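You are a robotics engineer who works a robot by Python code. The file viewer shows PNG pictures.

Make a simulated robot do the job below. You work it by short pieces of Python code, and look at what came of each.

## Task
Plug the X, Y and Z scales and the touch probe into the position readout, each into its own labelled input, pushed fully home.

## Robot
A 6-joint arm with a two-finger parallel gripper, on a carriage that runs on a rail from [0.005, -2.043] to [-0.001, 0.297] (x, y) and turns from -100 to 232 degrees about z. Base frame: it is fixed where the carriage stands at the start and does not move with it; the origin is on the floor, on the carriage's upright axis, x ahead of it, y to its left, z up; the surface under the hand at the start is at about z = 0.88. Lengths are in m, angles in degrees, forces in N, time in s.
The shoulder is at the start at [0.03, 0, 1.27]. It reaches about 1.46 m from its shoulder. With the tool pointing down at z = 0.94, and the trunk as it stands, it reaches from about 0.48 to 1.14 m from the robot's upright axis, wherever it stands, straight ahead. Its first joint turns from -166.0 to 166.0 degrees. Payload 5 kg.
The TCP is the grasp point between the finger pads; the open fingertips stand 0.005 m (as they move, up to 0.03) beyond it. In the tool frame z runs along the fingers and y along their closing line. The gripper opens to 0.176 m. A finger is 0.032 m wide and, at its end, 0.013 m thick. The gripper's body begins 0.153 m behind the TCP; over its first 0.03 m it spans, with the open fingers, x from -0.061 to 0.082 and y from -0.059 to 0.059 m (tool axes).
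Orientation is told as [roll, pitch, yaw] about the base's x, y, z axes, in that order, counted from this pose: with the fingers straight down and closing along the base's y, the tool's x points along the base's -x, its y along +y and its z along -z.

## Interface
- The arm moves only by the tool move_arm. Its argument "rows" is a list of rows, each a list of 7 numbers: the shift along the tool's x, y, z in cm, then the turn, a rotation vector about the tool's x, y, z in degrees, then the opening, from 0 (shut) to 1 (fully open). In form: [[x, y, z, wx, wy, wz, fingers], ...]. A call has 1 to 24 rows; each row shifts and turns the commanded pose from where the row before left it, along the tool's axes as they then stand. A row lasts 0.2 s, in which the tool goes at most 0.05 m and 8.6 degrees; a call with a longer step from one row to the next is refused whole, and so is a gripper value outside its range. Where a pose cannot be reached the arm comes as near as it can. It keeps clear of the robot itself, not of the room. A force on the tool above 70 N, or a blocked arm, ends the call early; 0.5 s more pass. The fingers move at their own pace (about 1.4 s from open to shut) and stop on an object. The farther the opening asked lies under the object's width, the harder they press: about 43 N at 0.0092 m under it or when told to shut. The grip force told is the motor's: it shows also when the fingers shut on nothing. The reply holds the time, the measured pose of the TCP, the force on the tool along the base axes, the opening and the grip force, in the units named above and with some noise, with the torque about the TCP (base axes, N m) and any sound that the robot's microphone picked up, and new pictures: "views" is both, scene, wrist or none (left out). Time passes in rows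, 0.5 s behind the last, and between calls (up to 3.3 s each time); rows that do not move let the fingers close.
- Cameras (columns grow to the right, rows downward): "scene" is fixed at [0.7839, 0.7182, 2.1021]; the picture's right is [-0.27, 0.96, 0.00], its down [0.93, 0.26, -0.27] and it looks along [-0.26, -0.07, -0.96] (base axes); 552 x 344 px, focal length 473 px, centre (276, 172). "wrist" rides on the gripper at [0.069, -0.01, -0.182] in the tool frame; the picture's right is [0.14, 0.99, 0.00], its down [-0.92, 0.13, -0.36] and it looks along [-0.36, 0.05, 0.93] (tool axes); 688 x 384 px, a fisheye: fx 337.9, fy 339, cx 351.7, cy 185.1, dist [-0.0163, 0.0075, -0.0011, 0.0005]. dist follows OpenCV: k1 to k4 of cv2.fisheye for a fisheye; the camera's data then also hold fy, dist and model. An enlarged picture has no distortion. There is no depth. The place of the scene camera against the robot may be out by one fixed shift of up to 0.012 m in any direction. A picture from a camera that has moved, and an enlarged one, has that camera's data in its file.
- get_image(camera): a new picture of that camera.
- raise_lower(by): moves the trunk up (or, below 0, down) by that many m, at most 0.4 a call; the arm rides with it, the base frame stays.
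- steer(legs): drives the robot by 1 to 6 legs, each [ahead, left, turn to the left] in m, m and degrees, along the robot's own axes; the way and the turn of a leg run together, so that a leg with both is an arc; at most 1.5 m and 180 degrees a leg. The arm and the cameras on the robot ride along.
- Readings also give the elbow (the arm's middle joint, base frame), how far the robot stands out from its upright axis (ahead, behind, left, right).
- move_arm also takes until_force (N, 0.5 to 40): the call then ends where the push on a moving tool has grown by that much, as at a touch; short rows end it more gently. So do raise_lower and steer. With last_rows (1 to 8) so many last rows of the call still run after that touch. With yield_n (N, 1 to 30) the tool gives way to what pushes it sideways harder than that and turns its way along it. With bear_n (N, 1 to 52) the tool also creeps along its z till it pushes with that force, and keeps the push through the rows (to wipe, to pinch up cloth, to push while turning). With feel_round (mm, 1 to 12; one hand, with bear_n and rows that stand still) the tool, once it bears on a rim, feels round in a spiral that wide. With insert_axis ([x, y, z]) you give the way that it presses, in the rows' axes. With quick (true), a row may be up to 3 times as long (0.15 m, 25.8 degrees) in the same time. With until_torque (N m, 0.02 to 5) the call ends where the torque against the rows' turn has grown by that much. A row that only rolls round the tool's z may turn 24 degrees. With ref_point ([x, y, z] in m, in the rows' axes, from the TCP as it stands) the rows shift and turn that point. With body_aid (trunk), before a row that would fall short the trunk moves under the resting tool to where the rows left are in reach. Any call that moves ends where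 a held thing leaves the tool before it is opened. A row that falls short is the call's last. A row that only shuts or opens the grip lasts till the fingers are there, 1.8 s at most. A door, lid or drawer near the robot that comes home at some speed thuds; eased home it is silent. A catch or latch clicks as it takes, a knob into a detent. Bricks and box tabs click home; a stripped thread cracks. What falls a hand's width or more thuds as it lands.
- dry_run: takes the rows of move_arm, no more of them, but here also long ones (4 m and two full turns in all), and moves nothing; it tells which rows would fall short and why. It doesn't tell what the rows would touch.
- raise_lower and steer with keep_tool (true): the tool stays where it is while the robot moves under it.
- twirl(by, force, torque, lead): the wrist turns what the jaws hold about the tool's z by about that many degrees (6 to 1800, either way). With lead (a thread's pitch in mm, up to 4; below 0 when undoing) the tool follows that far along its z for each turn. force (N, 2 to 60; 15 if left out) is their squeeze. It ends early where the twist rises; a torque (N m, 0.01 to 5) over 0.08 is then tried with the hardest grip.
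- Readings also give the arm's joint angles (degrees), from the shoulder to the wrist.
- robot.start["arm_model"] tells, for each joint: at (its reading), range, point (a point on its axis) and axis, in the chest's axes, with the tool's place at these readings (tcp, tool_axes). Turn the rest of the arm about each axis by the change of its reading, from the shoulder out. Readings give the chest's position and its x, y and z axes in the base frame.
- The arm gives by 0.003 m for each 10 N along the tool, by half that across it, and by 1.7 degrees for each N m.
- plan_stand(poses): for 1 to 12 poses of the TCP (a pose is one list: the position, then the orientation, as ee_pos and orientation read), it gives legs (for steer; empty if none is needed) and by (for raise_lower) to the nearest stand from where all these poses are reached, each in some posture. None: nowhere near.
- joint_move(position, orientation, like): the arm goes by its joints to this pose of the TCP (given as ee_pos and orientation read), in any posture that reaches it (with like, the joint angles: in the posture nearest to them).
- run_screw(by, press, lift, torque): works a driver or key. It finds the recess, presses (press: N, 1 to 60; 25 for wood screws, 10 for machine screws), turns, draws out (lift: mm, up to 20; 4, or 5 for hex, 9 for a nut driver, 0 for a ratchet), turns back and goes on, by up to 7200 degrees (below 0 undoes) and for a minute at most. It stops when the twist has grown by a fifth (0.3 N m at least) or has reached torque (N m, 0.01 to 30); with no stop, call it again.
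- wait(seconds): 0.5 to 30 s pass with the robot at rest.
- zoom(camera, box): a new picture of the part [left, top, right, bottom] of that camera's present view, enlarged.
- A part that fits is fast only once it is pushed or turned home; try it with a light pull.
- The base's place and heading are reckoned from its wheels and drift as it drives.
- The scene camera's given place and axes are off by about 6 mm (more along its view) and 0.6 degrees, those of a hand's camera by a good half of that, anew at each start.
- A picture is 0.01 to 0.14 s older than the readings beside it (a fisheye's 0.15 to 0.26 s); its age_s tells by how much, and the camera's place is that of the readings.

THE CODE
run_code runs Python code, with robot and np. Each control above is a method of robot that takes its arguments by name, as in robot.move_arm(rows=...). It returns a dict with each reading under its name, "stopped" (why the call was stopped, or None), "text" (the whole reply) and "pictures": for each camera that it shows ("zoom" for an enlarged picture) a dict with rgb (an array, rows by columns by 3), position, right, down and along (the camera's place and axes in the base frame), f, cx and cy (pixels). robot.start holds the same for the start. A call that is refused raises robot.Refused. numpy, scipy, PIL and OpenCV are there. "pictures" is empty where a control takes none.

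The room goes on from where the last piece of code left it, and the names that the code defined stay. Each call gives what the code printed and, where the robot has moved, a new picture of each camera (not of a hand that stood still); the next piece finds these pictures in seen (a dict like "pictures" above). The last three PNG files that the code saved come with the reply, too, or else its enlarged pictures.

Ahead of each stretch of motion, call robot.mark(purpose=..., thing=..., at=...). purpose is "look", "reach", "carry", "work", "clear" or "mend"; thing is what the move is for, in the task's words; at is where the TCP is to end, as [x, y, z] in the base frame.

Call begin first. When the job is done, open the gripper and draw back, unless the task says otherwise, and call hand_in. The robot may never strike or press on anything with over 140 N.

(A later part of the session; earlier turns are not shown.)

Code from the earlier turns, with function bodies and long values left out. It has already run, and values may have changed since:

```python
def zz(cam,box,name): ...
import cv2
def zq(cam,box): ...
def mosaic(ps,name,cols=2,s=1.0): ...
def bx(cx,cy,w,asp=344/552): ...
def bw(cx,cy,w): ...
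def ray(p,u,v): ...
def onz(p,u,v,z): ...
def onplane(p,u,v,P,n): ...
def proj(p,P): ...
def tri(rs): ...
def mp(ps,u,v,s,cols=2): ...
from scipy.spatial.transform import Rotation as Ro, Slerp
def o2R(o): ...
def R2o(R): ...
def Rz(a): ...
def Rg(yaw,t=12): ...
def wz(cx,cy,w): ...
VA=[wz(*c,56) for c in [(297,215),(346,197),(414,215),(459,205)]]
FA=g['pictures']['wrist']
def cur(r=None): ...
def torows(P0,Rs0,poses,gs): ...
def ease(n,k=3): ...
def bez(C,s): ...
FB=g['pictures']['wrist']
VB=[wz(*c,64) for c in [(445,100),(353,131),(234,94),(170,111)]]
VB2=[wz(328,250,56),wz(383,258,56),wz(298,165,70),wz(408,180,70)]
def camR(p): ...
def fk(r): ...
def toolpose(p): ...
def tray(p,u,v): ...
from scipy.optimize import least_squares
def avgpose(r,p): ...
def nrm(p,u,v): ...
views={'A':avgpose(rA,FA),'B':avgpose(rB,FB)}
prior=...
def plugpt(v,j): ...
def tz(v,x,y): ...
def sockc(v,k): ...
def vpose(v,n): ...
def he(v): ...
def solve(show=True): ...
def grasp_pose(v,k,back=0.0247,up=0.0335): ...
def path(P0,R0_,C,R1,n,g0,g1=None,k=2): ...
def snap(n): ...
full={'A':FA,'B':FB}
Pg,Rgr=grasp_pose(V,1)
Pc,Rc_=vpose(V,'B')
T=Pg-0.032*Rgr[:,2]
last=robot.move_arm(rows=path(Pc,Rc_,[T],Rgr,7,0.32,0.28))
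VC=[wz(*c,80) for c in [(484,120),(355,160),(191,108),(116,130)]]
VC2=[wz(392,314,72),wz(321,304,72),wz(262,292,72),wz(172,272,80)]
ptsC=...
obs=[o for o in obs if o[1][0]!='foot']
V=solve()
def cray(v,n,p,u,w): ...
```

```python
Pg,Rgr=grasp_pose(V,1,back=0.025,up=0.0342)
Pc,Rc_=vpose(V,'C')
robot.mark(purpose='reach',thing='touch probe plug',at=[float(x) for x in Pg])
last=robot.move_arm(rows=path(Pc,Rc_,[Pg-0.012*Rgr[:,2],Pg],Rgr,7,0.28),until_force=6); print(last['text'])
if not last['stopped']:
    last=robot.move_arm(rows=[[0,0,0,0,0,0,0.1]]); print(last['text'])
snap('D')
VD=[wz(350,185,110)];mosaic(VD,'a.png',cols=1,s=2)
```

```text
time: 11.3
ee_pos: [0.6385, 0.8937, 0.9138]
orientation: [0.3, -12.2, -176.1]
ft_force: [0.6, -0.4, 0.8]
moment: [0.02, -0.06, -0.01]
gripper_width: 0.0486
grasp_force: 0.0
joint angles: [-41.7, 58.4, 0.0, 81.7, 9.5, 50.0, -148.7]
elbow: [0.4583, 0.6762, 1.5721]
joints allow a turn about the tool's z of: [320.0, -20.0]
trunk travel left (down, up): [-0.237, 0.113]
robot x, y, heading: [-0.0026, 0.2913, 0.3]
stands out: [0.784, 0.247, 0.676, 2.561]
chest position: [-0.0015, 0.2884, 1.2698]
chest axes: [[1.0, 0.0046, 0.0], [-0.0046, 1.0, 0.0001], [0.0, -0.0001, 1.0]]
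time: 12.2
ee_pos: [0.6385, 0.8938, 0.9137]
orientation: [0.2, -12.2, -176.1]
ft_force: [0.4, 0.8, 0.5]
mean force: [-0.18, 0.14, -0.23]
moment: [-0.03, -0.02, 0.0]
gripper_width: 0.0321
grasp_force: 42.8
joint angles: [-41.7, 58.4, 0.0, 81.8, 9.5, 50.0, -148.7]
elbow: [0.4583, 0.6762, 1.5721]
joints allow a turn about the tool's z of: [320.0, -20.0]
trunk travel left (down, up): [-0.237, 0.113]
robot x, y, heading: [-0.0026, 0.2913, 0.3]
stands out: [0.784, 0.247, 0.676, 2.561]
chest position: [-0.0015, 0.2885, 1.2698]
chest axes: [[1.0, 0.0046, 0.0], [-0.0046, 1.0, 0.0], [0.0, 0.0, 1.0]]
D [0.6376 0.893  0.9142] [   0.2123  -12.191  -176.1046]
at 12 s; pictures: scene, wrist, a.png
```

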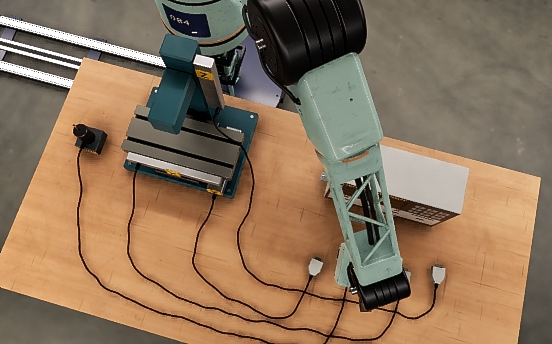

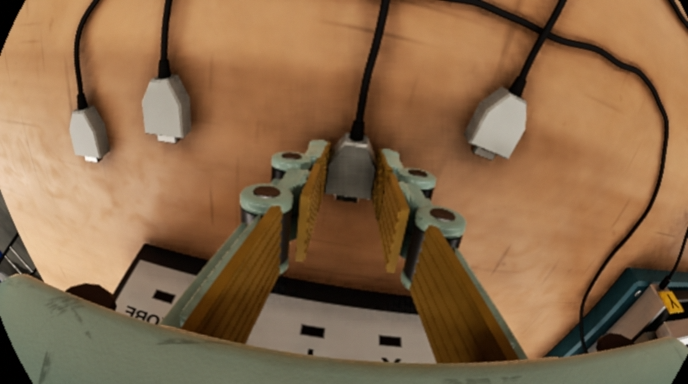

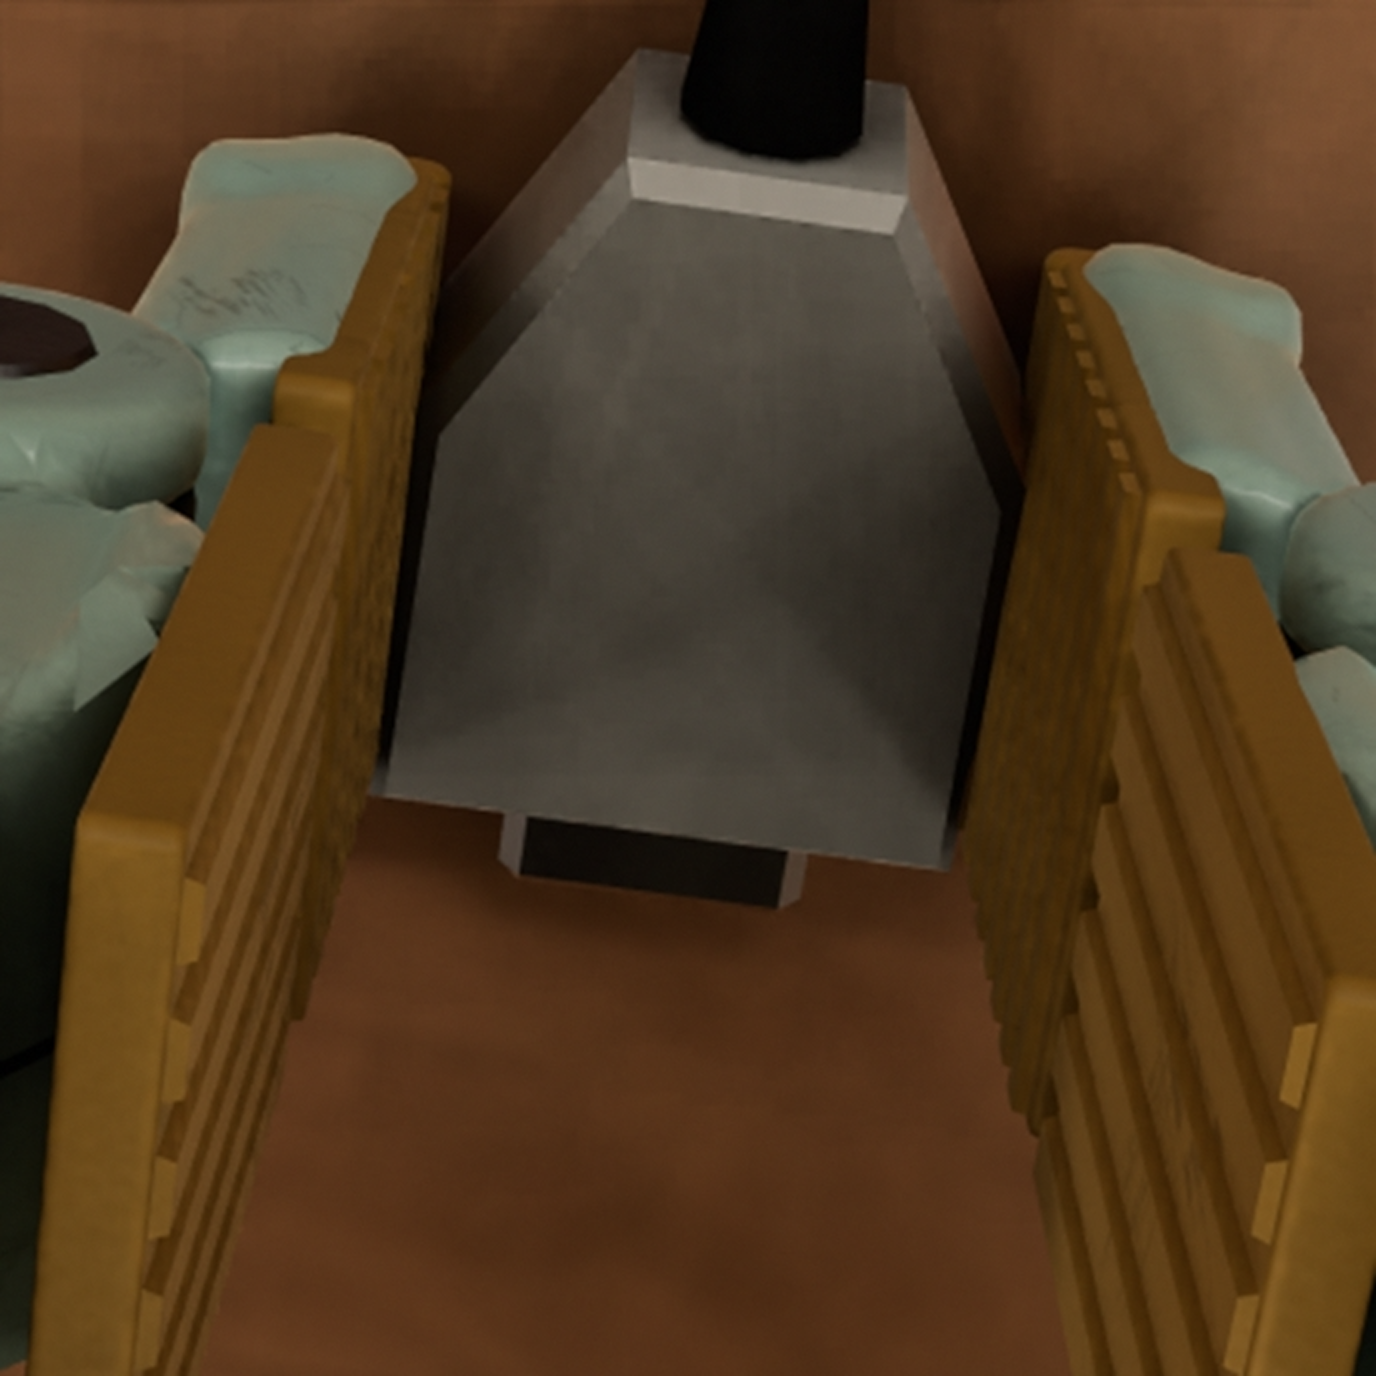

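```python
from scipy import ndimage as ni
def cproj(v,n,p,Q,pose=None):
    P,R=pose if pose is not None else (vpose(v,n) if n+'_0' in v else views[n]);pc,Rc=he(v);M=R@Rc
    q=dict(p);q.update(position=P+R@pc,right=M[:,0],down=M[:,1],along=M[:,2]);return proj(q,Q)
def sockcorners(v,k): return np.array([sockc(v,k)+Rz(np.degrees(v['fa']))@np.array([0,a*v['sw']/2,b*v['st']/2]) for a,b in [(1,-1),(-1,-1),(-1,1),(1,1)]])
def edgepts(g,a,b,nv,lo,hi,sign,ts=np.linspace(.15,.85,15),outer=False):
    out=[];ds=np.arange(lo,hi,.25)
    for t in ts:
        c=a+(b-a)*t;e=(b-a)/np.linalg.norm(b-a)
        pr=np.mean([ni.map_coordinates(g,[(c[1]+e[1]*o+nv[1]*ds),(c[0]+e[0]*o+nv[0]*ds)],order=1) for o in(-2,-1,0,1,2)],0)
        d=ni.gaussian_filter1d(pr,3,order=1);d=d*sign if sign else np.abs(d)
        i=np.argmax(d)
        if outer:
            pk=[j for j in range(1,len(d)-1) if d[j]>=d[j-1] and d[j]>d[j+1] and d[j]>.15*d.max()];i=pk[-1] if pk else i
        out.append(c+nv*ds[i])
    return np.array(out)
def fitline(P):
    vx,vy,x,y=cv2.fitLine(P.astype(np.float32),cv2.DIST_HUBER,.5,.01,.01).ravel();return np.cross([x,y,1],[x+vx*100,y+vy*100,1.])
def findsock(n,k,add=True):
    c=cproj(V,n,full[n],sockc(V,k))[0];p=wz(c[0],c[1],64)
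    q=cproj(V,n,p,sockcorners(V,k));g=p['rgb'].astype(float).mean(2)
    lab,_=ni.label(g<25);m=q.mean(0);l=lab[int(m[1]),int(m[0])];cy,cx=ni.center_of_mass(lab==l);q+=np.array([cx,cy])-m;m=q.mean(0)
    L=[]
    for i in range(4):
        a,b=q[i],q[(i+1)%4];e=(b-a)/np.linalg.norm(b-a);nv=np.array([-e[1],e[0]]);nv*=np.sign(nv@(a-m))
        L.append(fitline(edgepts(g,a,b,nv,-10,6,1,outer=True)))
    im=p['rgb'].copy()
    for j in range(4):
        x=np.cross(L[j-1],L[j]);x=x[:2]/x[2];cv2.circle(im,(int(x[0]*16),int(x[1]*16)),40,(0,255,0),1,cv2.LINE_AA,4)
        if add: obs.append((n,('sock',k,j),nrm(p,*(x+.5)),1.5))
    return im
ims=[findsock('D',k) for k in (0,1,3)]
VD2=[wz(498,122,90),wz(166,108,90)]
mosaic(VD2+[np.vstack([np.hstack([i[172:516,172:516] for i in ims[:2]]),np.hstack([ims[2][172:516,172:516]]*2)])],'a.png')
```

```text
at 12 s; pictures: a.png
```

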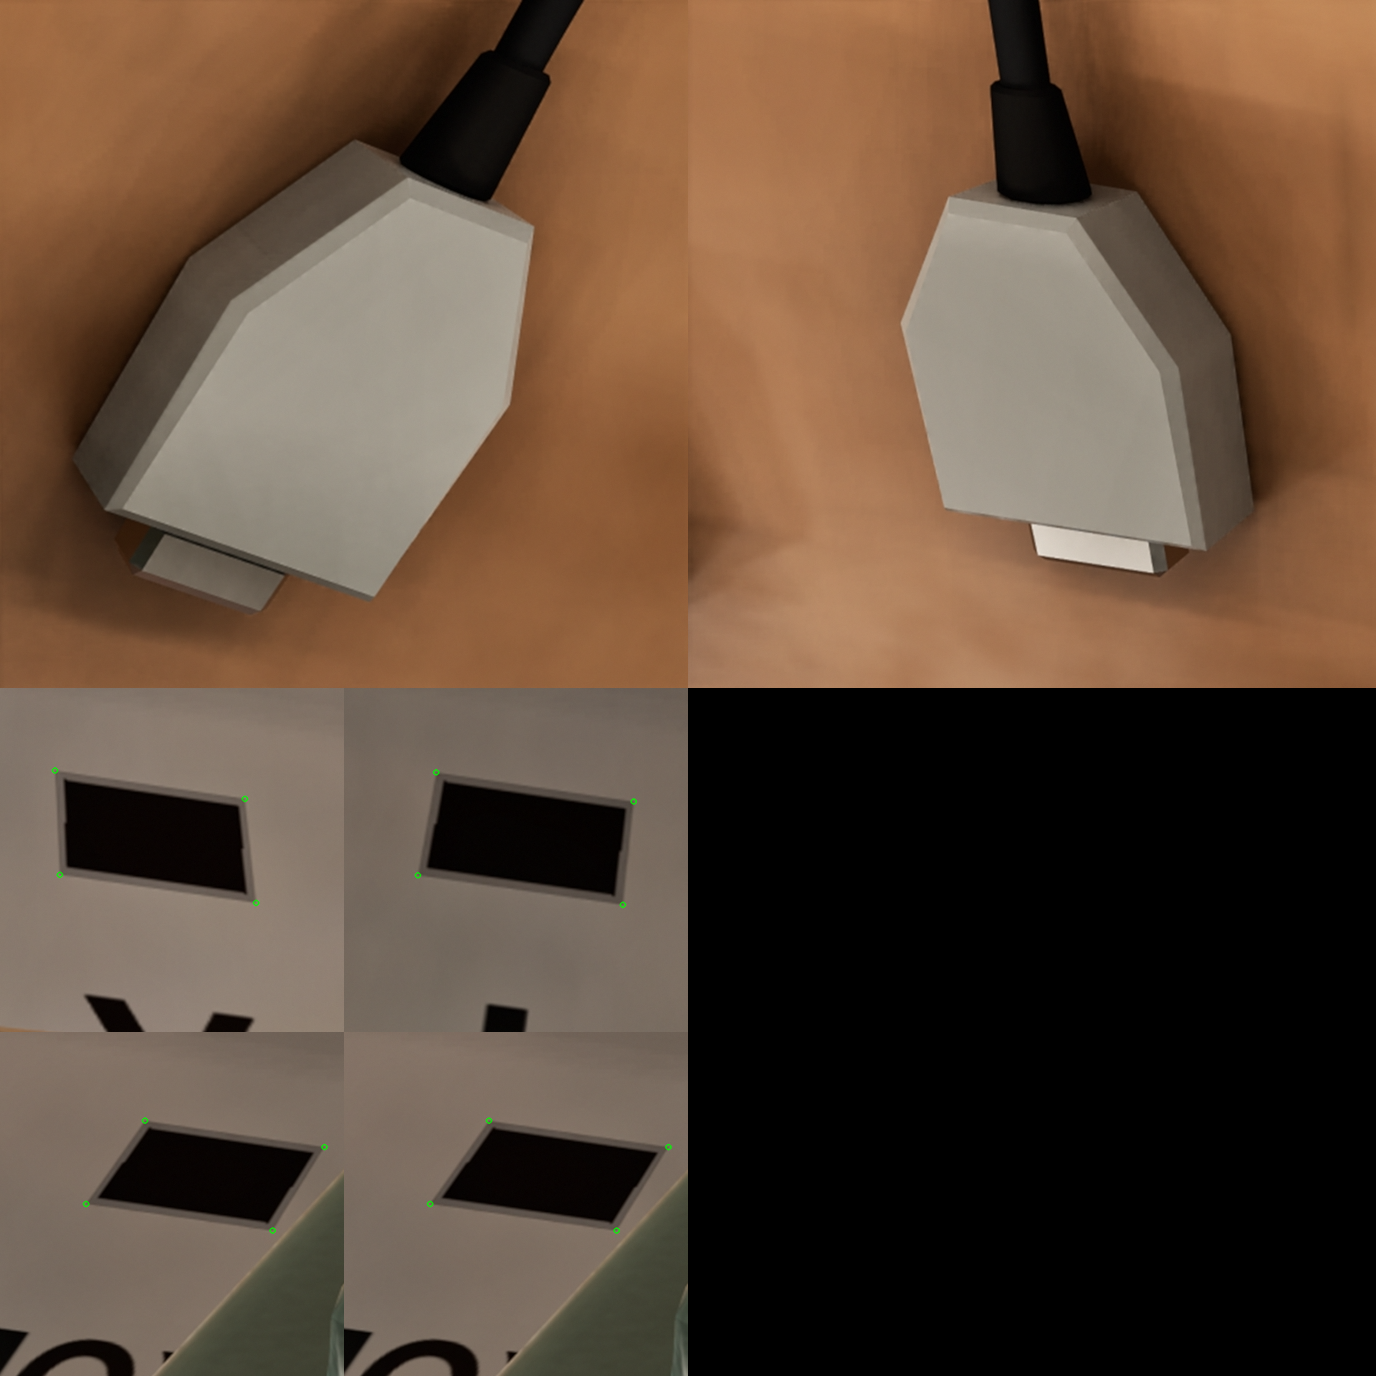

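```python
for k,qs in [(0,[(374,602),(105,509),(231,300),(408,177),(534,227),(510,404),None,(73,458),(189,258),(355,140)]),(2,[(1206,551),(944,508),(901,323),(949,197),(1075,217),(1178,367),(1254,510),None,None,None,(1137,191),(1231,335)])]:
    for j,q in enumerate(qs):
        if q: obs.append(('D',('plug',k,j),nrm(*mp(VD2,*q,1)),3))
prior.update(x4=(V['x1'],.002),y4=(V['y1'],.002),a4=(V['a1'],.02))
for j,q in [(0,(955,871)),(1,(369,795)),(3,(627,156)),(4,(908,195)),(9,(638,48)),(10,(906,85))]: obs.append(('D',('plug',4,j),nrm(*mp(VD,*q,2,1)),2))
V=solve()
def plugpose(v,k):
    P=np.array([v[f'x{k}'],v[f'y{k}'],0]);P[2]=tz(v,*P[:2]);return P,Rz(np.degrees(v[f'a{k}']))
def loc(n,k,ps,q,s,z,cols=2):
    o,d=cray(V,n,*mp(ps,*q,s,cols));P,R=plugpose(V,k);return R.T@(o+d*(P[2]+z-o[2])/d[2]-P)
print('nose0',[loc('D',0,VD2,q,1,.0115) for q in [(142,570),(261,610)]])
print('nose2',[loc('D',2,VD2,q,1,.0115) for q in [(1038,555),(1153,572)]])
print('nose held',[loc('D',4,VD,q,2,.0115,1) for q in [(520,875),(778,908)]])
print('top held',[loc('D',4,VD,q,2,V['H'],1) for q in [(386,795),(439,436),(631,198),(894,234),(1001,512),(942,868)]])
Pt,Rt=vpose(V,'D');Pp,Rp=plugpose(V,4)
hp=Rt.T@(Pp+[0,0,V['H']/2]-Pt);hR=Rt.T@Rp   # hood front centre in the tool frame
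print(hp,Ro.from_matrix(Rg(0)@hR).as_rotvec(degrees=True))
def ins_pose(k,gap):
    Rs=Rz(np.degrees(V['fa']));R=Rs@hR.T;return sockc(V,k)+Rs@[gap,0,0]-R@hp,R
print(sockc(V,3),ins_pose(3,0)[0],R2o(ins_pose(3,0)[1]))
```

```text
rms 0.46518192328977703 max 2.067649684338858
hx -0.5±1.1; hy 2.2±0.5; hz -0.8±2.3; ra 7.7±1.2; rb 6.8±2.2; rc 7.1±3.4; zt 879.1±2.3; sx -1.7±2.0; sy 0.5±1.2; W 32.0±0.1; W2 13.9±0.1; L1 23.7±0.1; L 39.7±0.1; H 15.4±0.6; c 1.2±0.3; fx 508.2±0.9; fy 929.8±0.5; fa -3.5±3.9; sp 63.8±0.2; sh 54.2±0.8; sw 19.8±0.1; st 10.7±0.1; gw 28.0±0.4; gx 15.7±0.3; gz 29.2±3.0; x0 668.4±0.8; y0 809.1±0.5; a0 -135.4±4.3; x1 614.4±0.6; y1 892.3±0.3; a1 63.6±4.7; x2 636.0±0.8; y2 1024.2±0.6; a2 37.8±4.2; x3 605.3±0.9; y3 1106.4±0.7; a3 66.5±5.1; x4 614.6±0.6; y4 891.5±0.4; a4 60.2±4.9; A_0 0.0±0.5; A_1 -0.4±0.5; A_2 0.0±0.5; A_3 -0.8±1.2; A_4 -0.2±1.2; A_5 -0.8±1.1; B_0 -0.0±0.4; B_1 0.4±0.3; B_2 0.0±0.3; B_3 0.9±1.0; B_4 0.3±1.1; B_5 0.5±0.8; C_0 -0.2±0.3; C_1 0.1±0.3; C_2 -0.2±0.3; C_3 -0.7±0.9; C_4 -0.4±0.9; C_5 -0.7±0.8; D_0 0.2±0.3; D_1 -0.0±0.3; D_2 0.1±0.4; D_3 -0.2±0.9; D_4 -0.5±1.0; D_5 0.5±0.8
nose0 [array([-0.006 ,  0.0073,  0.0115]), array([-0.0059, -0.0073,  0.0115])]
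nose2 [array([-0.0061,  0.0074,  0.0115]), array([-0.006 , -0.0072,  0.0115])]
nose held [array([-0.0061,  0.0074,  0.0115]), array([-0.0061, -0.0071,  0.0115])]
top held [array([0.0008, 0.0151, 0.0154]), array([0.0234, 0.0145, 0.0154]), array([0.0382, 0.0065, 0.0154]), array([ 0.0382, -0.0066,  0.0154]), array([ 0.0233, -0.0145,  0.0154]), array([ 0.0008, -0.0152,  0.0154])]
[-0.0169 -0.0002  0.0319] [ 0.2229 -0.1637 -0.5183]
[0.5085 1.0254 0.9335] [0.5318 1.0254 0.9611] [   0.2273  -12.1646 -179.7323]
at 12 s; pictures: none, as the robot has not moved
```

```python
T,RT=ins_pose(3,0.015)
robot.mark(purpose='carry',thing='touch probe plug',at=[float(x) for x in T])
last=robot.move_arm(rows=path(Pt,Rt,[Pt+[-0.003,0,0.06],[0.555,0.93,0.97],T+[0.015,0,0],T],RT,14,0.1,k=3)); print(last['text'])
snap('E')
VE=[wz(350,185,110)];mosaic(VE,'a.png',cols=1,s=2)
```

```text
time: 15.4
ee_pos: [0.5491, 1.0264, 0.9615]
orientation: [0.0, -12.4, -179.8]
ft_force: [-0.5, 0.3, -0.5]
moment: [-0.02, 0.05, -0.03]
gripper_width: 0.0321
grasp_force: 42.7
joint angles: [-51.1, 57.7, 0.0, 75.9, 11.7, 54.8, -136.3]
elbow: [0.3885, 0.7369, 1.5793]
joints allow a turn about the tool's z of: [300.0, -30.0]
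trunk travel left (down, up): [-0.237, 0.113]
robot x, y, heading: [-0.0026, 0.2913, 0.3]
stands out: [0.696, 0.247, 0.805, 2.561]
chest position: [-0.0015, 0.2886, 1.2698]
chest axes: [[1.0, 0.0047, 0.0], [-0.0047, 1.0, -0.0001], [0.0, 0.0001, 1.0]]
E [0.5484 1.0265 0.9618] [   0.0406  -12.3902 -179.8217]
at 15 s; pictures: scene, wrist, a.png
```

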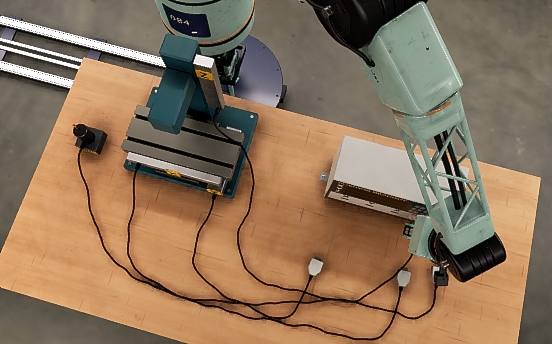

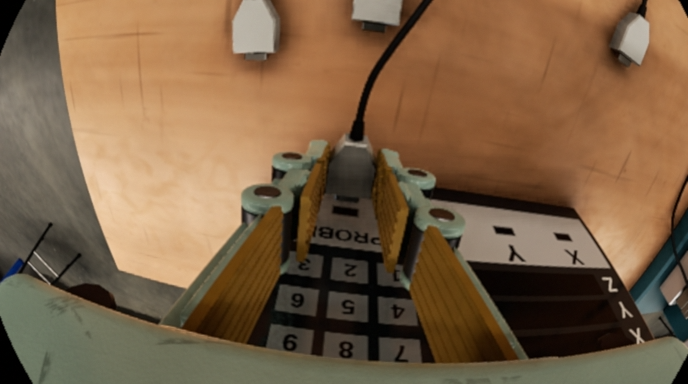

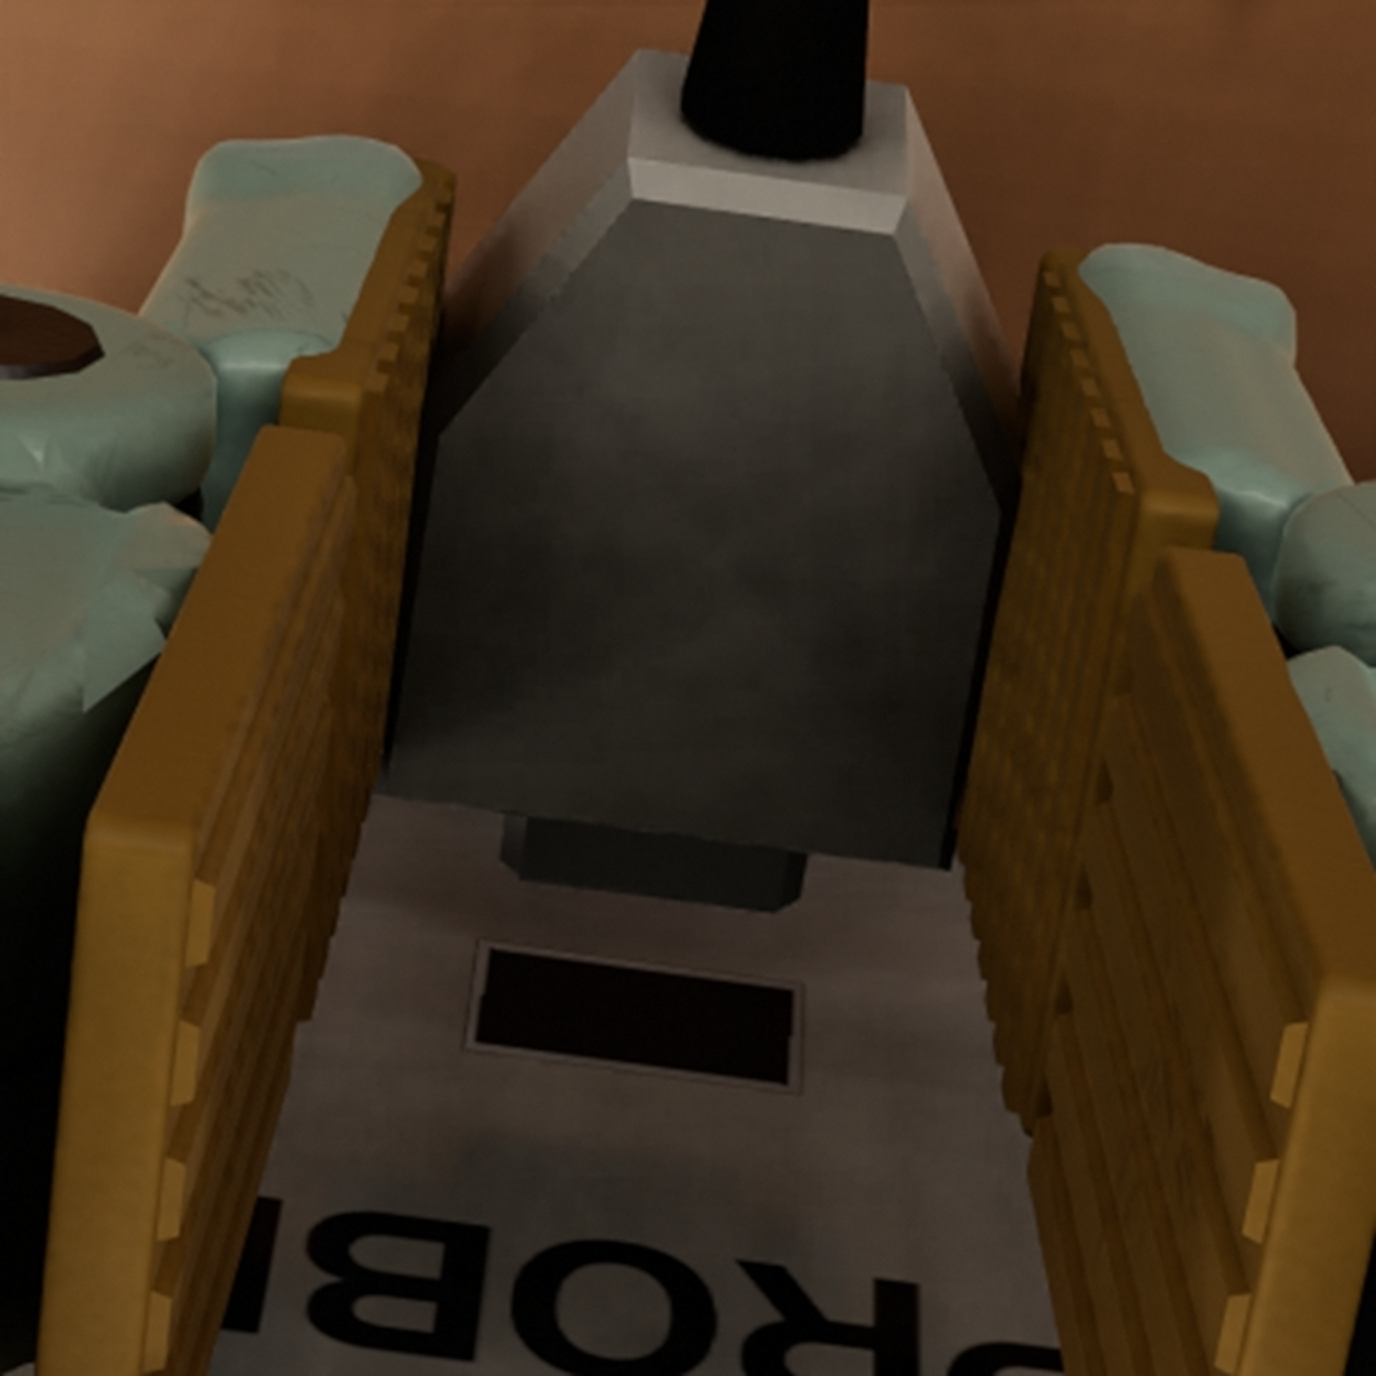

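```python
for j,q in enumerate([(478,938),(803,982),(800,1095),(463,1049)]): obs.append(('E',('sock',3,j),nrm(*mp(VE,*q,2,1)),1.2))
ims=[findsock('E',k) for k in (0,1)]
VE2=[wz(256,36,70),wz(630,40,60)]
mosaic(VE2+ims,'a.png')
V=solve()
def offs(n,k):
    P,R=vpose(V,n);Rs=Rz(np.degrees(V['fa']))
    print('hood front rel. socket (mm)',Rs.T@(P+R@hp-sockc(V,k))*1000,'rot',Ro.from_matrix(Rs.T@R@hR).as_rotvec(degrees=True))
def sethold(n,k):
    global hp,hR
    Pt,Rt=vpose(V,n);Pp,Rp=plugpose(V,k);hp=Rt.T@(Pp+[0,0,V['H']/2]-Pt);hR=Rt.T@Rp
sethold('D',4);offs('E',3)
```

```text
rms 4.027512894336974 max 35.31485425750049
hx 0.2±1.0; hy 2.9±0.5; hz -1.9±2.4; ra 10.5±1.2; rb 5.0±2.2; rc 6.5±2.9; zt 880.4±2.3; sx -2.8±2.3; sy -0.8±1.2; W 32.0±0.1; W2 13.9±0.1; L1 23.8±0.1; L 39.7±0.1; H 15.4±0.6; c 1.2±0.3; fx 507.9±0.9; fy 930.0±0.5; fa 2.8±3.3; sp 64.0±0.2; sh 53.7±0.8; sw 19.8±0.1; st 10.8±0.1; gw 28.1±0.3; gx 15.7±0.3; gz 29.1±3.1; x0 669.0±0.7; y0 809.4±0.5; a0 -134.0±3.8; x1 615.0±0.6; y1 892.4±0.3; a1 64.8±4.3; x2 636.3±0.7; y2 1024.6±0.5; a2 38.6±3.8; x3 605.3±0.8; y3 1107.1±0.7; a3 67.7±4.9; x4 615.2±0.6; y4 891.6±0.4; a4 61.4±4.5; A_0 0.0±0.5; A_1 0.0±0.5; A_2 0.3±0.5; A_3 0.5±1.2; A_4 -0.3±1.2; A_5 -0.1±1.0; B_0 0.2±0.4; B_1 0.4±0.4; B_2 0.2±0.3; B_3 0.5±1.0; B_4 0.7±1.2; B_5 1.1±0.8; C_0 -0.3±0.3; C_1 0.3±0.3; C_2 0.0±0.3; C_3 -1.4±1.0; C_4 -0.3±0.9; C_5 -0.2±0.8; D_0 0.2±0.3; D_1 0.2±0.3; D_2 0.3±0.4; D_3 -0.9±1.0; D_4 -0.9±1.1; D_5 1.2±0.8; E_0 -0.2±0.4; E_1 -1.8±0.6; E_2 -1.2±0.7; E_3 20.0±3.6; E_4 -0.2±1.2; E_5 -29.5±3.1
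hood front rel. socket (mm) [17.854  -0.3033  0.0057] rot [ 1.3676  0.2377 -2.1498]
at 15 s; pictures: a.png
```

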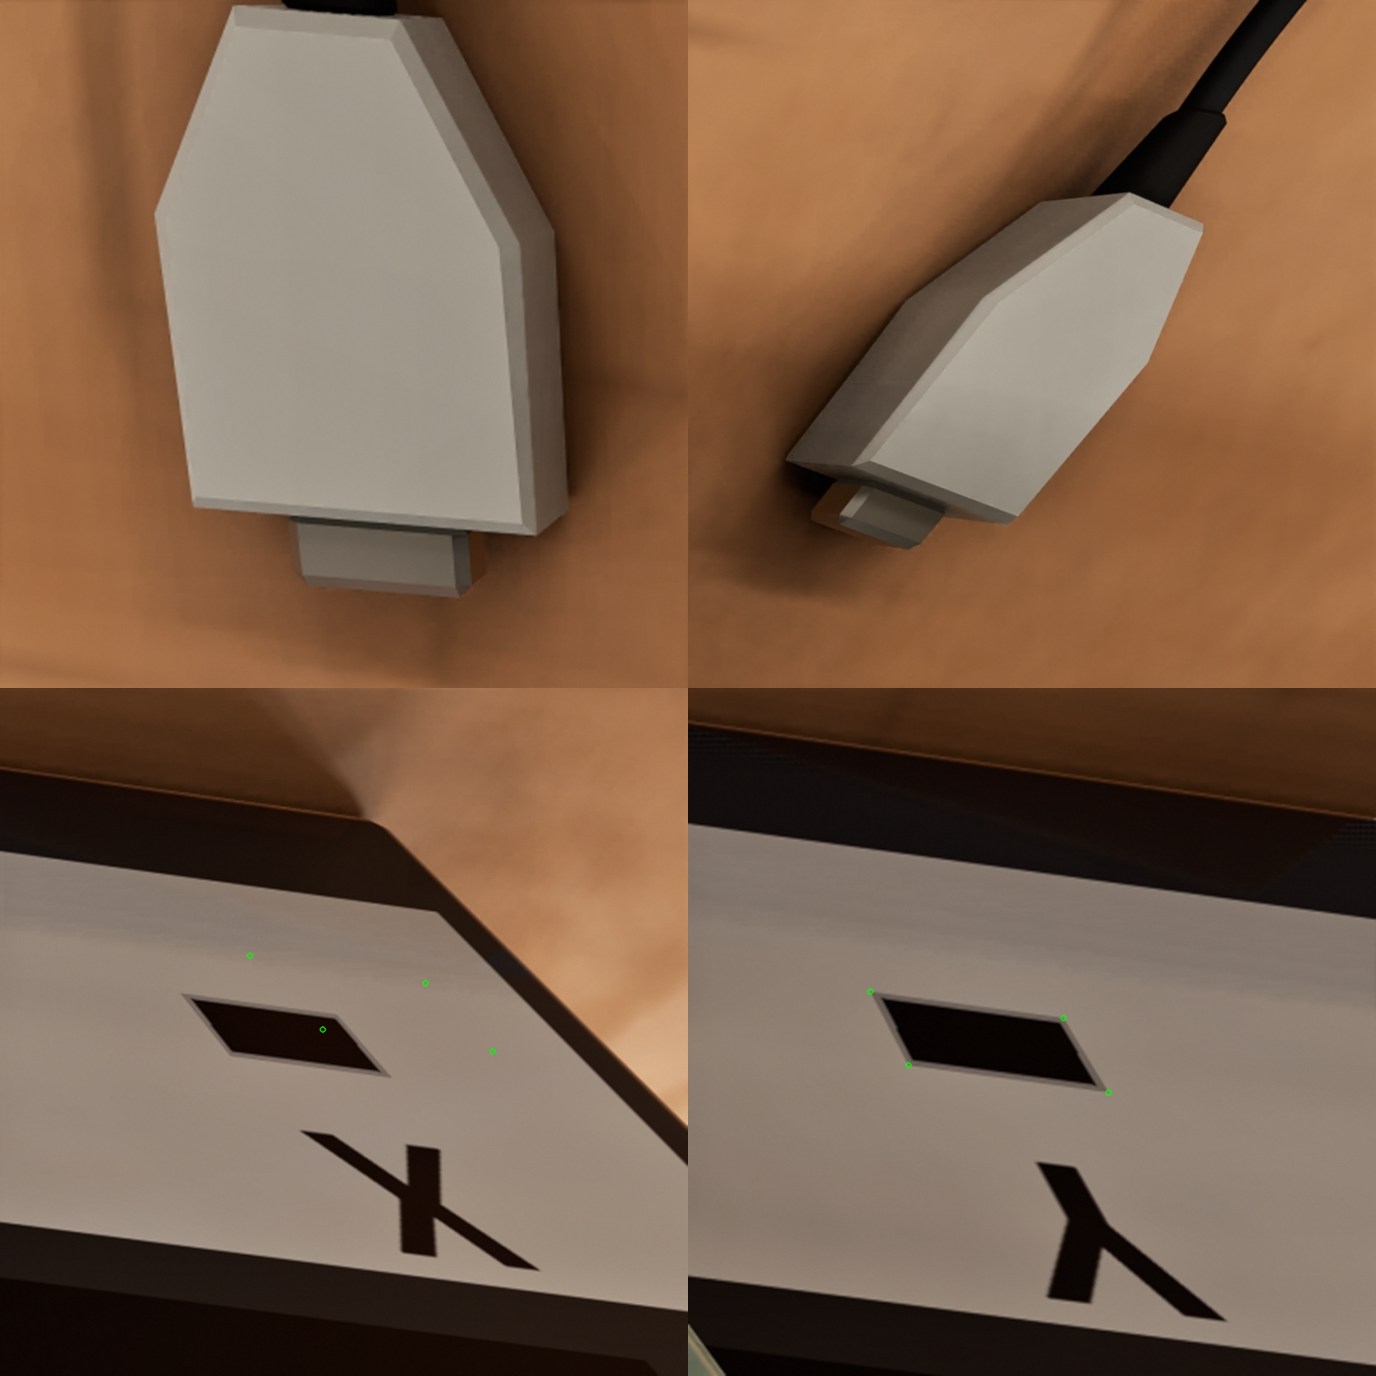

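```python
obs=[o for o in obs if not(o[0]=='E' and o[1][:2]==('sock',0))]
for k,qs,sg in [(3,{0:(535,536),1:(193,507),2:(155,213),3:(233,5),4:(399,19),5:(519,243),6:(568,511),10:(441,18),11:(555,231)},3),(0,{0:(1013,523),1:(854,465),2:(983,298),3:(1129,192),4:(1203,224),5:(1149,361),7:(786,460),8:(907,299),9:(1040,202)},5)]:
    for j,q in qs.items(): obs.append(('E',('plug',k,j),nrm(*mp(VE2,*q,1)),sg))
V=solve();sethold('D',4);offs('E',3)
```

```text
rms 0.4792166869336341 max 2.1377226574216546
hx 0.0±0.9; hy 1.6±0.5; hz -1.6±2.3; ra 6.9±1.2; rb 6.7±1.9; rc 3.7±2.8; zt 878.9±2.3; sx -2.1±2.0; sy 0.6±1.1; W 32.1±0.1; W2 13.9±0.1; L1 23.9±0.1; L 39.8±0.1; H 15.5±0.6; c 1.2±0.3; fx 507.3±0.7; fy 929.8±0.4; fa -2.0±3.0; sp 64.1±0.2; sh 54.0±0.5; sw 19.8±0.1; st 10.8±0.1; gw 28.2±0.3; gx 15.8±0.3; gz 30.1±3.1; x0 668.7±0.7; y0 809.1±0.5; a0 -131.6±3.6; x1 614.3±0.6; y1 892.4±0.3; a1 66.3±4.2; x2 635.7±0.7; y2 1024.8±0.5; a2 40.5±3.7; x3 604.6±0.8; y3 1107.0±0.6; a3 69.0±3.9; x4 614.6±0.6; y4 891.7±0.4; a4 62.8±4.4; A_0 0.0±0.5; A_1 -0.7±0.6; A_2 0.2±0.5; A_3 -1.2±1.3; A_4 -0.4±1.2; A_5 -1.3±1.1; B_0 -0.2±0.4; B_1 0.7±0.3; B_2 0.2±0.3; B_3 0.2±0.9; B_4 1.0±1.1; B_5 -0.0±0.8; C_0 -0.6±0.3; C_1 0.2±0.3; C_2 -0.3±0.3; C_3 -1.1±0.9; C_4 -0.3±0.9; C_5 -1.3±0.8; D_0 -0.1±0.3; D_1 -0.0±0.3; D_2 -0.1±0.3; D_3 -0.6±0.9; D_4 -0.6±0.9; D_5 -0.1±0.8; E_0 1.1±0.5; E_1 -0.1±0.4; E_2 0.1±0.3; E_3 1.3±1.0; E_4 -0.9±1.0; E_5 6.4±0.9
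hood front rel. socket (mm) [18.8464  0.6715  1.3959] rot [0.2745 0.1832 0.3331]
at 15 s; pictures: none, as the robot has not moved
```

```python
def solve(show=True,sp=.0008,sr=.003):
    pr=dict(prior)
    for n in views:
        for i in range(6): pr[n+'_%d'%i]=(0,sp if i<3 else sr)
    ks=list(pr);m=np.array([pr[k][0] for k in ks]);s=np.array([pr[k][1] for k in ks])
    def rz(a): c,s_=np.cos(a),np.sin(a);return np.array([[c,-s_,0],[s_,c,0],[0,0,1]])
    def res(x):
        v=dict(zip(ks,m+s*x));pc,Rc=he(v);out=list(x);vp={}
        for n in views:
            P,R=vpose(v,n);vp[n]=(P,R,P+R@pc,R@Rc)
        sc=[sockc(v,k) for k in range(4)];Rs=rz(v['fa'])
        for n,key,xy,sg in obs:
            P,R,C,RC=vp[n]
            if key[0]=='plug':
                k=key[1];Q=np.array([v[f'x{k}'],v[f'y{k}'],0])+rz(v[f'a{k}'])@plugpt(v,key[2]);Q[2]+=tz(v,*Q[:2])
            elif key[0]=='sock':
                a,b=[(1,-1),(-1,-1),(-1,1),(1,1)][key[2]];Q=sc[key[1]]+Rs@np.array([0,a*v['sw']/2,b*v['st']/2])
            elif key[0]=='fing': Q=P+R@np.array([key[1]*v['gx'],key[2]*v['gw'],v['gz']])
            c=RC.T@(Q-C);out+=list((c[:2]/c[2]-xy)*2566/sg)
        return np.array(out)
    x0=np.array([(V.get(k,a)-a)/b for k,a,b in zip(ks,m,s)])
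    so_=least_squares(res,x0,loss='soft_l1',f_scale=2)
    sd=s*np.sqrt(np.diag(np.linalg.inv(so_.jac.T@so_.jac)));v=dict(zip(ks,m+s*so_.x))
    print('rms %.2f max %.2f'%(np.sqrt(np.mean(so_.fun[len(ks):]**2)),np.abs(so_.fun[len(ks):]).max()))
    if show: print('; '.join(f'{k} {v[k]*1000:.1f}±{d*1000:.1f}' for k,d in zip(ks,sd)))
    return v
V=solve();sethold('D',4);offs('E',3)
```

```text
rms 0.46 max 1.99
hx -0.1±1.1; hy 1.5±0.6; hz -1.6±2.4; ra 6.0±1.8; rb 7.1±2.5; rc 1.9±3.2; zt 879.1±2.4; sx -1.7±1.9; sy 0.1±1.3; W 32.0±0.1; W2 13.9±0.1; L1 23.8±0.1; L 39.8±0.1; H 15.5±0.6; c 1.2±0.3; fx 507.4±0.8; fy 929.5±0.6; fa -0.3±3.5; sp 64.0±0.2; sh 53.8±0.6; sw 19.8±0.1; st 10.8±0.1; gw 28.2±0.4; gx 15.8±0.3; gz 30.0±3.2; x0 668.9±0.9; y0 809.2±0.6; a0 -130.5±4.1; x1 614.5±0.8; y1 892.3±0.5; a1 67.7±4.6; x2 635.6±0.9; y2 1024.6±0.6; a2 42.2±4.2; x3 604.4±1.0; y3 1106.8±0.8; a3 70.7±4.4; x4 614.7±0.8; y4 891.6±0.5; a4 64.3±4.8; A_0 -0.0±0.8; A_1 -0.6±0.8; A_2 0.2±0.7; A_3 -3.1±2.5; A_4 -1.2±2.6; A_5 -2.4±1.9; B_0 -0.2±0.5; B_1 0.8±0.5; B_2 0.1±0.4; B_3 0.6±1.8; B_4 1.3±2.0; B_5 -0.6±1.6; C_0 -0.6±0.4; C_1 0.3±0.4; C_2 -0.3±0.4; C_3 -1.1±1.6; C_4 -1.2±1.7; C_5 -1.8±1.6; D_0 -0.1±0.4; D_1 0.1±0.4; D_2 -0.1±0.5; D_3 -0.8±1.6; D_4 -1.6±1.7; D_5 -0.4±1.6; E_0 0.9±0.6; E_1 -0.3±0.6; E_2 0.1±0.5; E_3 1.9±1.7; E_4 -2.3±1.8; E_5 5.9±1.6
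hood front rel. socket (mm) [18.8442  0.6645  1.4979] rot [0.3285 0.1541 0.3146]
at 15 s; pictures: none, as the robot has not moved
```

```python
Pt,Rt=vpose(V,'E');T,RT=ins_pose(3,0.0085)
robot.mark(purpose='work',thing='touch probe plug',at=[float(x) for x in T])
last=robot.move_arm(rows=path(Pt,Rt,[T+[0.004,0,0],T],RT,4,0.1,k=1),until_force=4); print(last['text'])
snap('F')
VF=[wz(350,185,110)];mosaic(VF,'a.png',cols=1,s=2)
```

```text
time: 17.1
ee_pos: [0.5395, 1.0247, 0.9622]
orientation: [0.6, -12.3, -180.0]
ft_force: [1.1, 0.6, 2.6]
moment: [-0.04, 0.05, -0.01]
gripper_width: 0.0321
grasp_force: 43.1
joint angles: [-51.6, 57.4, 0.0, 76.9, 11.5, 54.3, -135.7]
elbow: [0.3822, 0.7385, 1.5819]
joints allow a turn about the tool's z of: [300.0, -30.0]
trunk travel left (down, up): [-0.237, 0.113]
robot x, y, heading: [-0.0026, 0.2913, 0.3]
stands out: [0.686, 0.247, 0.807, 2.561]
chest position: [-0.0015, 0.2884, 1.2698]
chest axes: [[1.0, 0.0046, 0.0], [-0.0046, 1.0, 0.0001], [0.0, -0.0001, 1.0]]
stopped in row 4: the force on the tool changed by as much as was asked; the commanded pose now lies on the row's line, as far along as the tool got
F [0.5385 1.0246 0.9614] [   0.5403  -12.2739 -179.9531]
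at 17 s; pictures: scene, wrist, a.png
```

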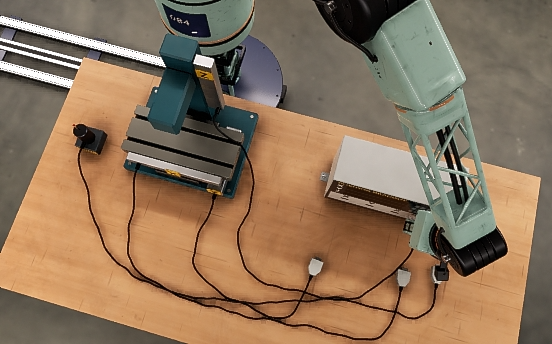

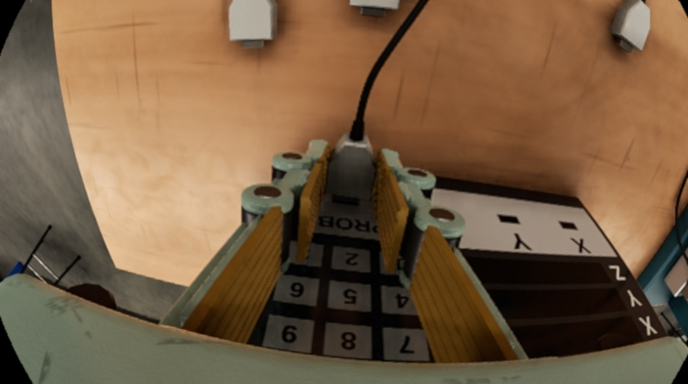

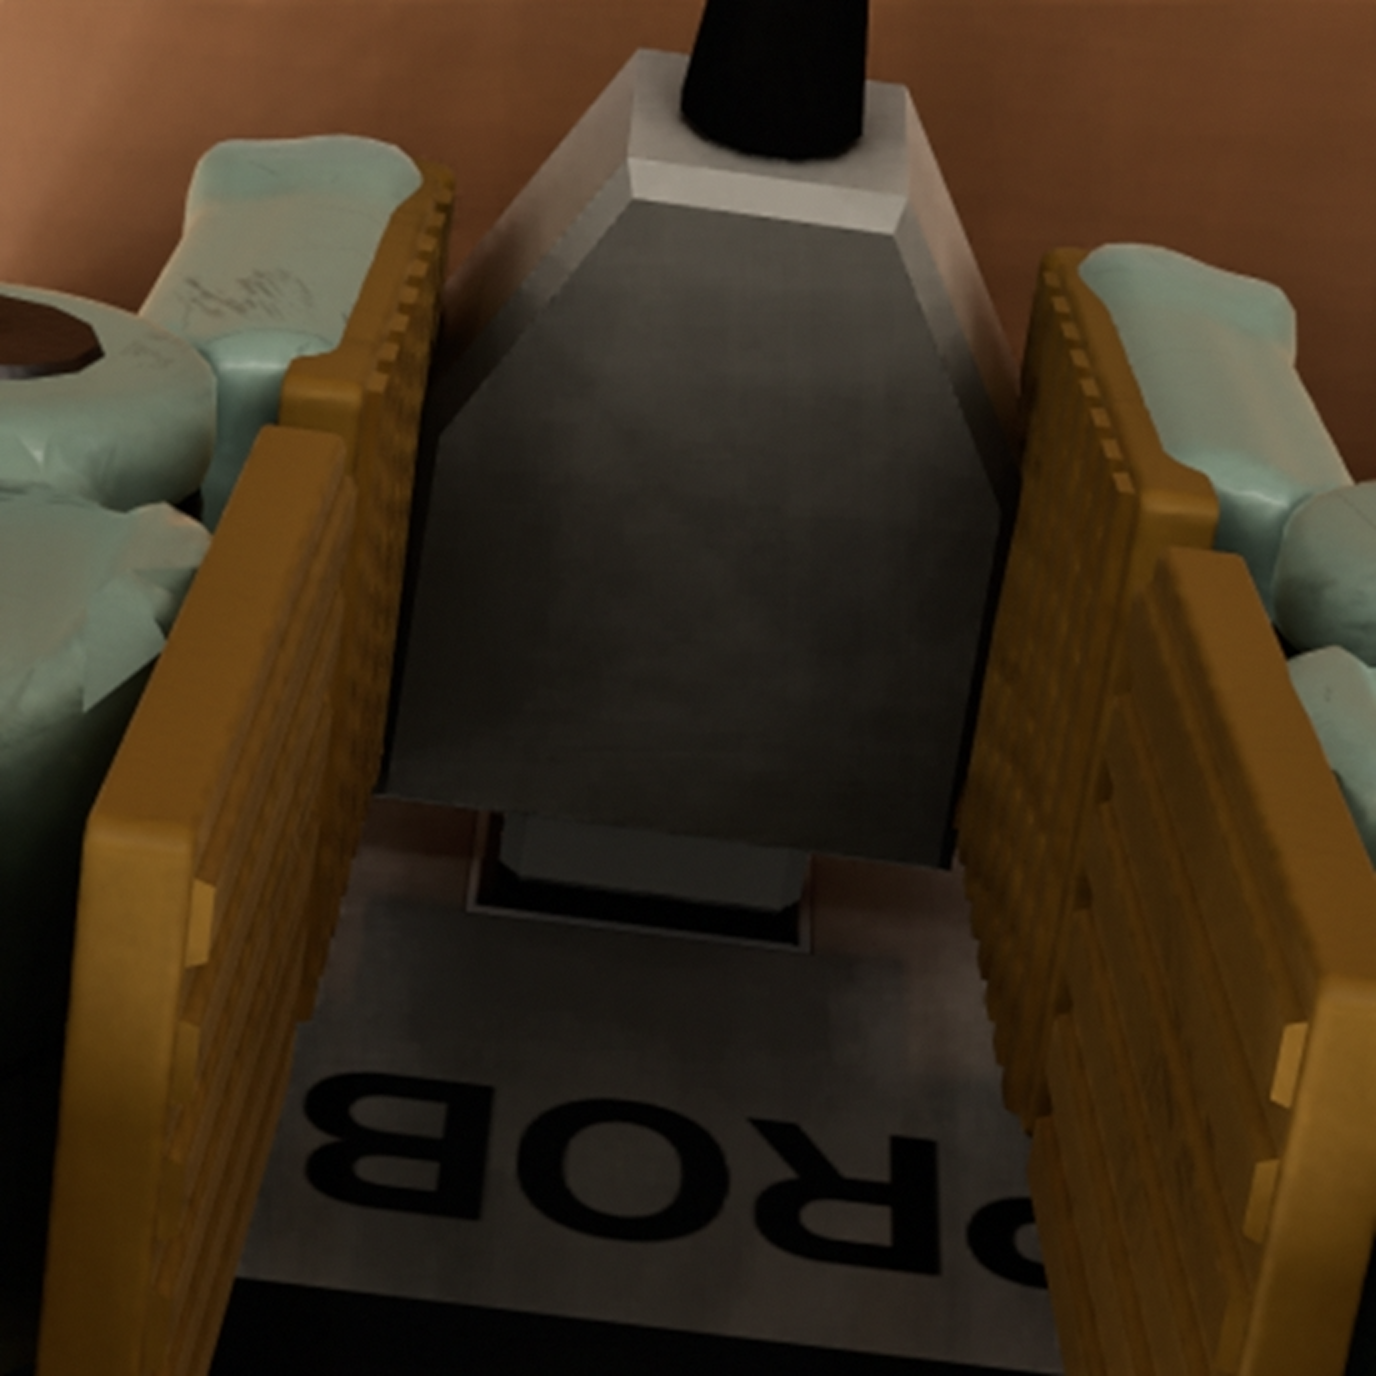

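```python
def relray(n,ps,qs,s=2):
    # socket's upper rim as seen, in the held plug's frame: hood-front offset for assumed gaps
    pc,Rc=he(V);o=hR.T@(pc-hp)
    ds=[hR.T@Rc@[*nrm(*mp(ps,*q,s,1)),1] for q in qs]
    for gap in gaps:
        Q=[o+d*(-gap-o[0])/d[0] for d in ds];m=np.mean(Q,0)
        print('gap %.1f  plug y off %.2f  z off %.2f  width %.2f'%(gap*1e3,-m[1]*1e3,-(m[2]-V['st']/2)*1e3,np.linalg.norm(Q[0]-Q[1])*1e3), 'dz',(Q[0][2]-Q[1][2])*1e3)
gaps=[.006,.0065,.007,.0075,.008,.0085,.009]
relray('F',VF,[(810,953),(465,911)])
gaps=[.016,.017,.018,.019]
relray('E',VE,[(800,1095),(463,1049)])
```

```text
gap 6.0  plug y off -0.57  z off -2.42  width 19.16 dz -0.20768472751800382
gap 6.5  plug y off -0.53  z off -1.73  width 19.23 dz -0.20845324945917287
gap 7.0  plug y off -0.50  z off -1.05  width 19.30 dz -0.20922177140034193
gap 7.5  plug y off -0.47  z off -0.37  width 19.37 dz -0.20999029334153874
gap 8.0  plug y off -0.43  z off 0.32  width 19.45 dz -0.21075881528268003
gap 8.5  plug y off -0.40  z off 1.00  width 19.52 dz -0.21152733722387684
gap 9.0  plug y off -0.37  z off 1.68  width 19.59 dz -0.2122958591650459
gap 16.0  plug y off 0.34  z off -2.08  width 19.21 dz 0.30199682803358496
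gap 17.0  plug y off 0.41  z off -0.80  width 19.34 dz 0.3040778485480511
gap 18.0  plug y off 0.48  z off 0.47  width 19.47 dz 0.3061588690625727
gap 19.0  plug y off 0.55  z off 1.75  width 19.61 dz 0.30823988957703885
at 17 s; pictures: none, as the robot has not moved
```

```python
def brows(ds,g,R=None):
    R=Rg(0) if R is None else R
    return [[*[float(x) for x in R.T@np.array(d)/10],0,0,0,g] for d in ds]   # ds in mm, base axes
def brief(r): print({k:r.get(k) for k in('time','ee_pos','orientation','ft_force','mean force','moment','gripper_width','stopped')},[l for l in r['text'].split('\n') if 'sound' in l or 'click' in l or 'heard' in l])
robot.mark(purpose='work',thing='touch probe plug',at=[0.5315,1.025,0.9625])
last=robot.move_arm(rows=brows([[-0.5,0.4,1.3]]+[[-1,0,0]]*10+[[0,0,0]]*2,0.1),until_force=28); print(last['text'])
snap('G')
VG=[wz(350,185,110)];mosaic(VG,'a.png',cols=1,s=2)
```

```text
time: 19.9
ee_pos: [0.531, 1.0253, 0.9631]
orientation: [0.6, -11.2, -179.9]
ft_force: [11.1, -0.3, -4.9]
mean force: [11.21, -1.1, -4.39]
moment: [0.03, -0.36, 0.03]
gripper_width: 0.0321
grasp_force: 42.4
joint angles: [-52.3, 56.6, 0.0, 78.5, 10.9, 52.7, -134.7]
elbow: [0.3765, 0.7391, 1.59]
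joints allow a turn about the tool's z of: [300.0, -30.0]
trunk travel left (down, up): [-0.237, 0.113]
robot x, y, heading: [-0.0026, 0.2913, 0.3]
stands out: [0.672, 0.247, 0.808, 2.561]
chest position: [0.0001, 0.2888, 1.2701]
chest axes: [[1.0, 0.0046, -0.0005], [-0.0046, 1.0, -0.0001], [0.0005, 0.0001, 1.0]]
heard: snap
G [0.5304 1.0249 0.9619] [   0.5486  -11.2824 -179.937 ]
at 20 s; pictures: scene, wrist, a.png
```

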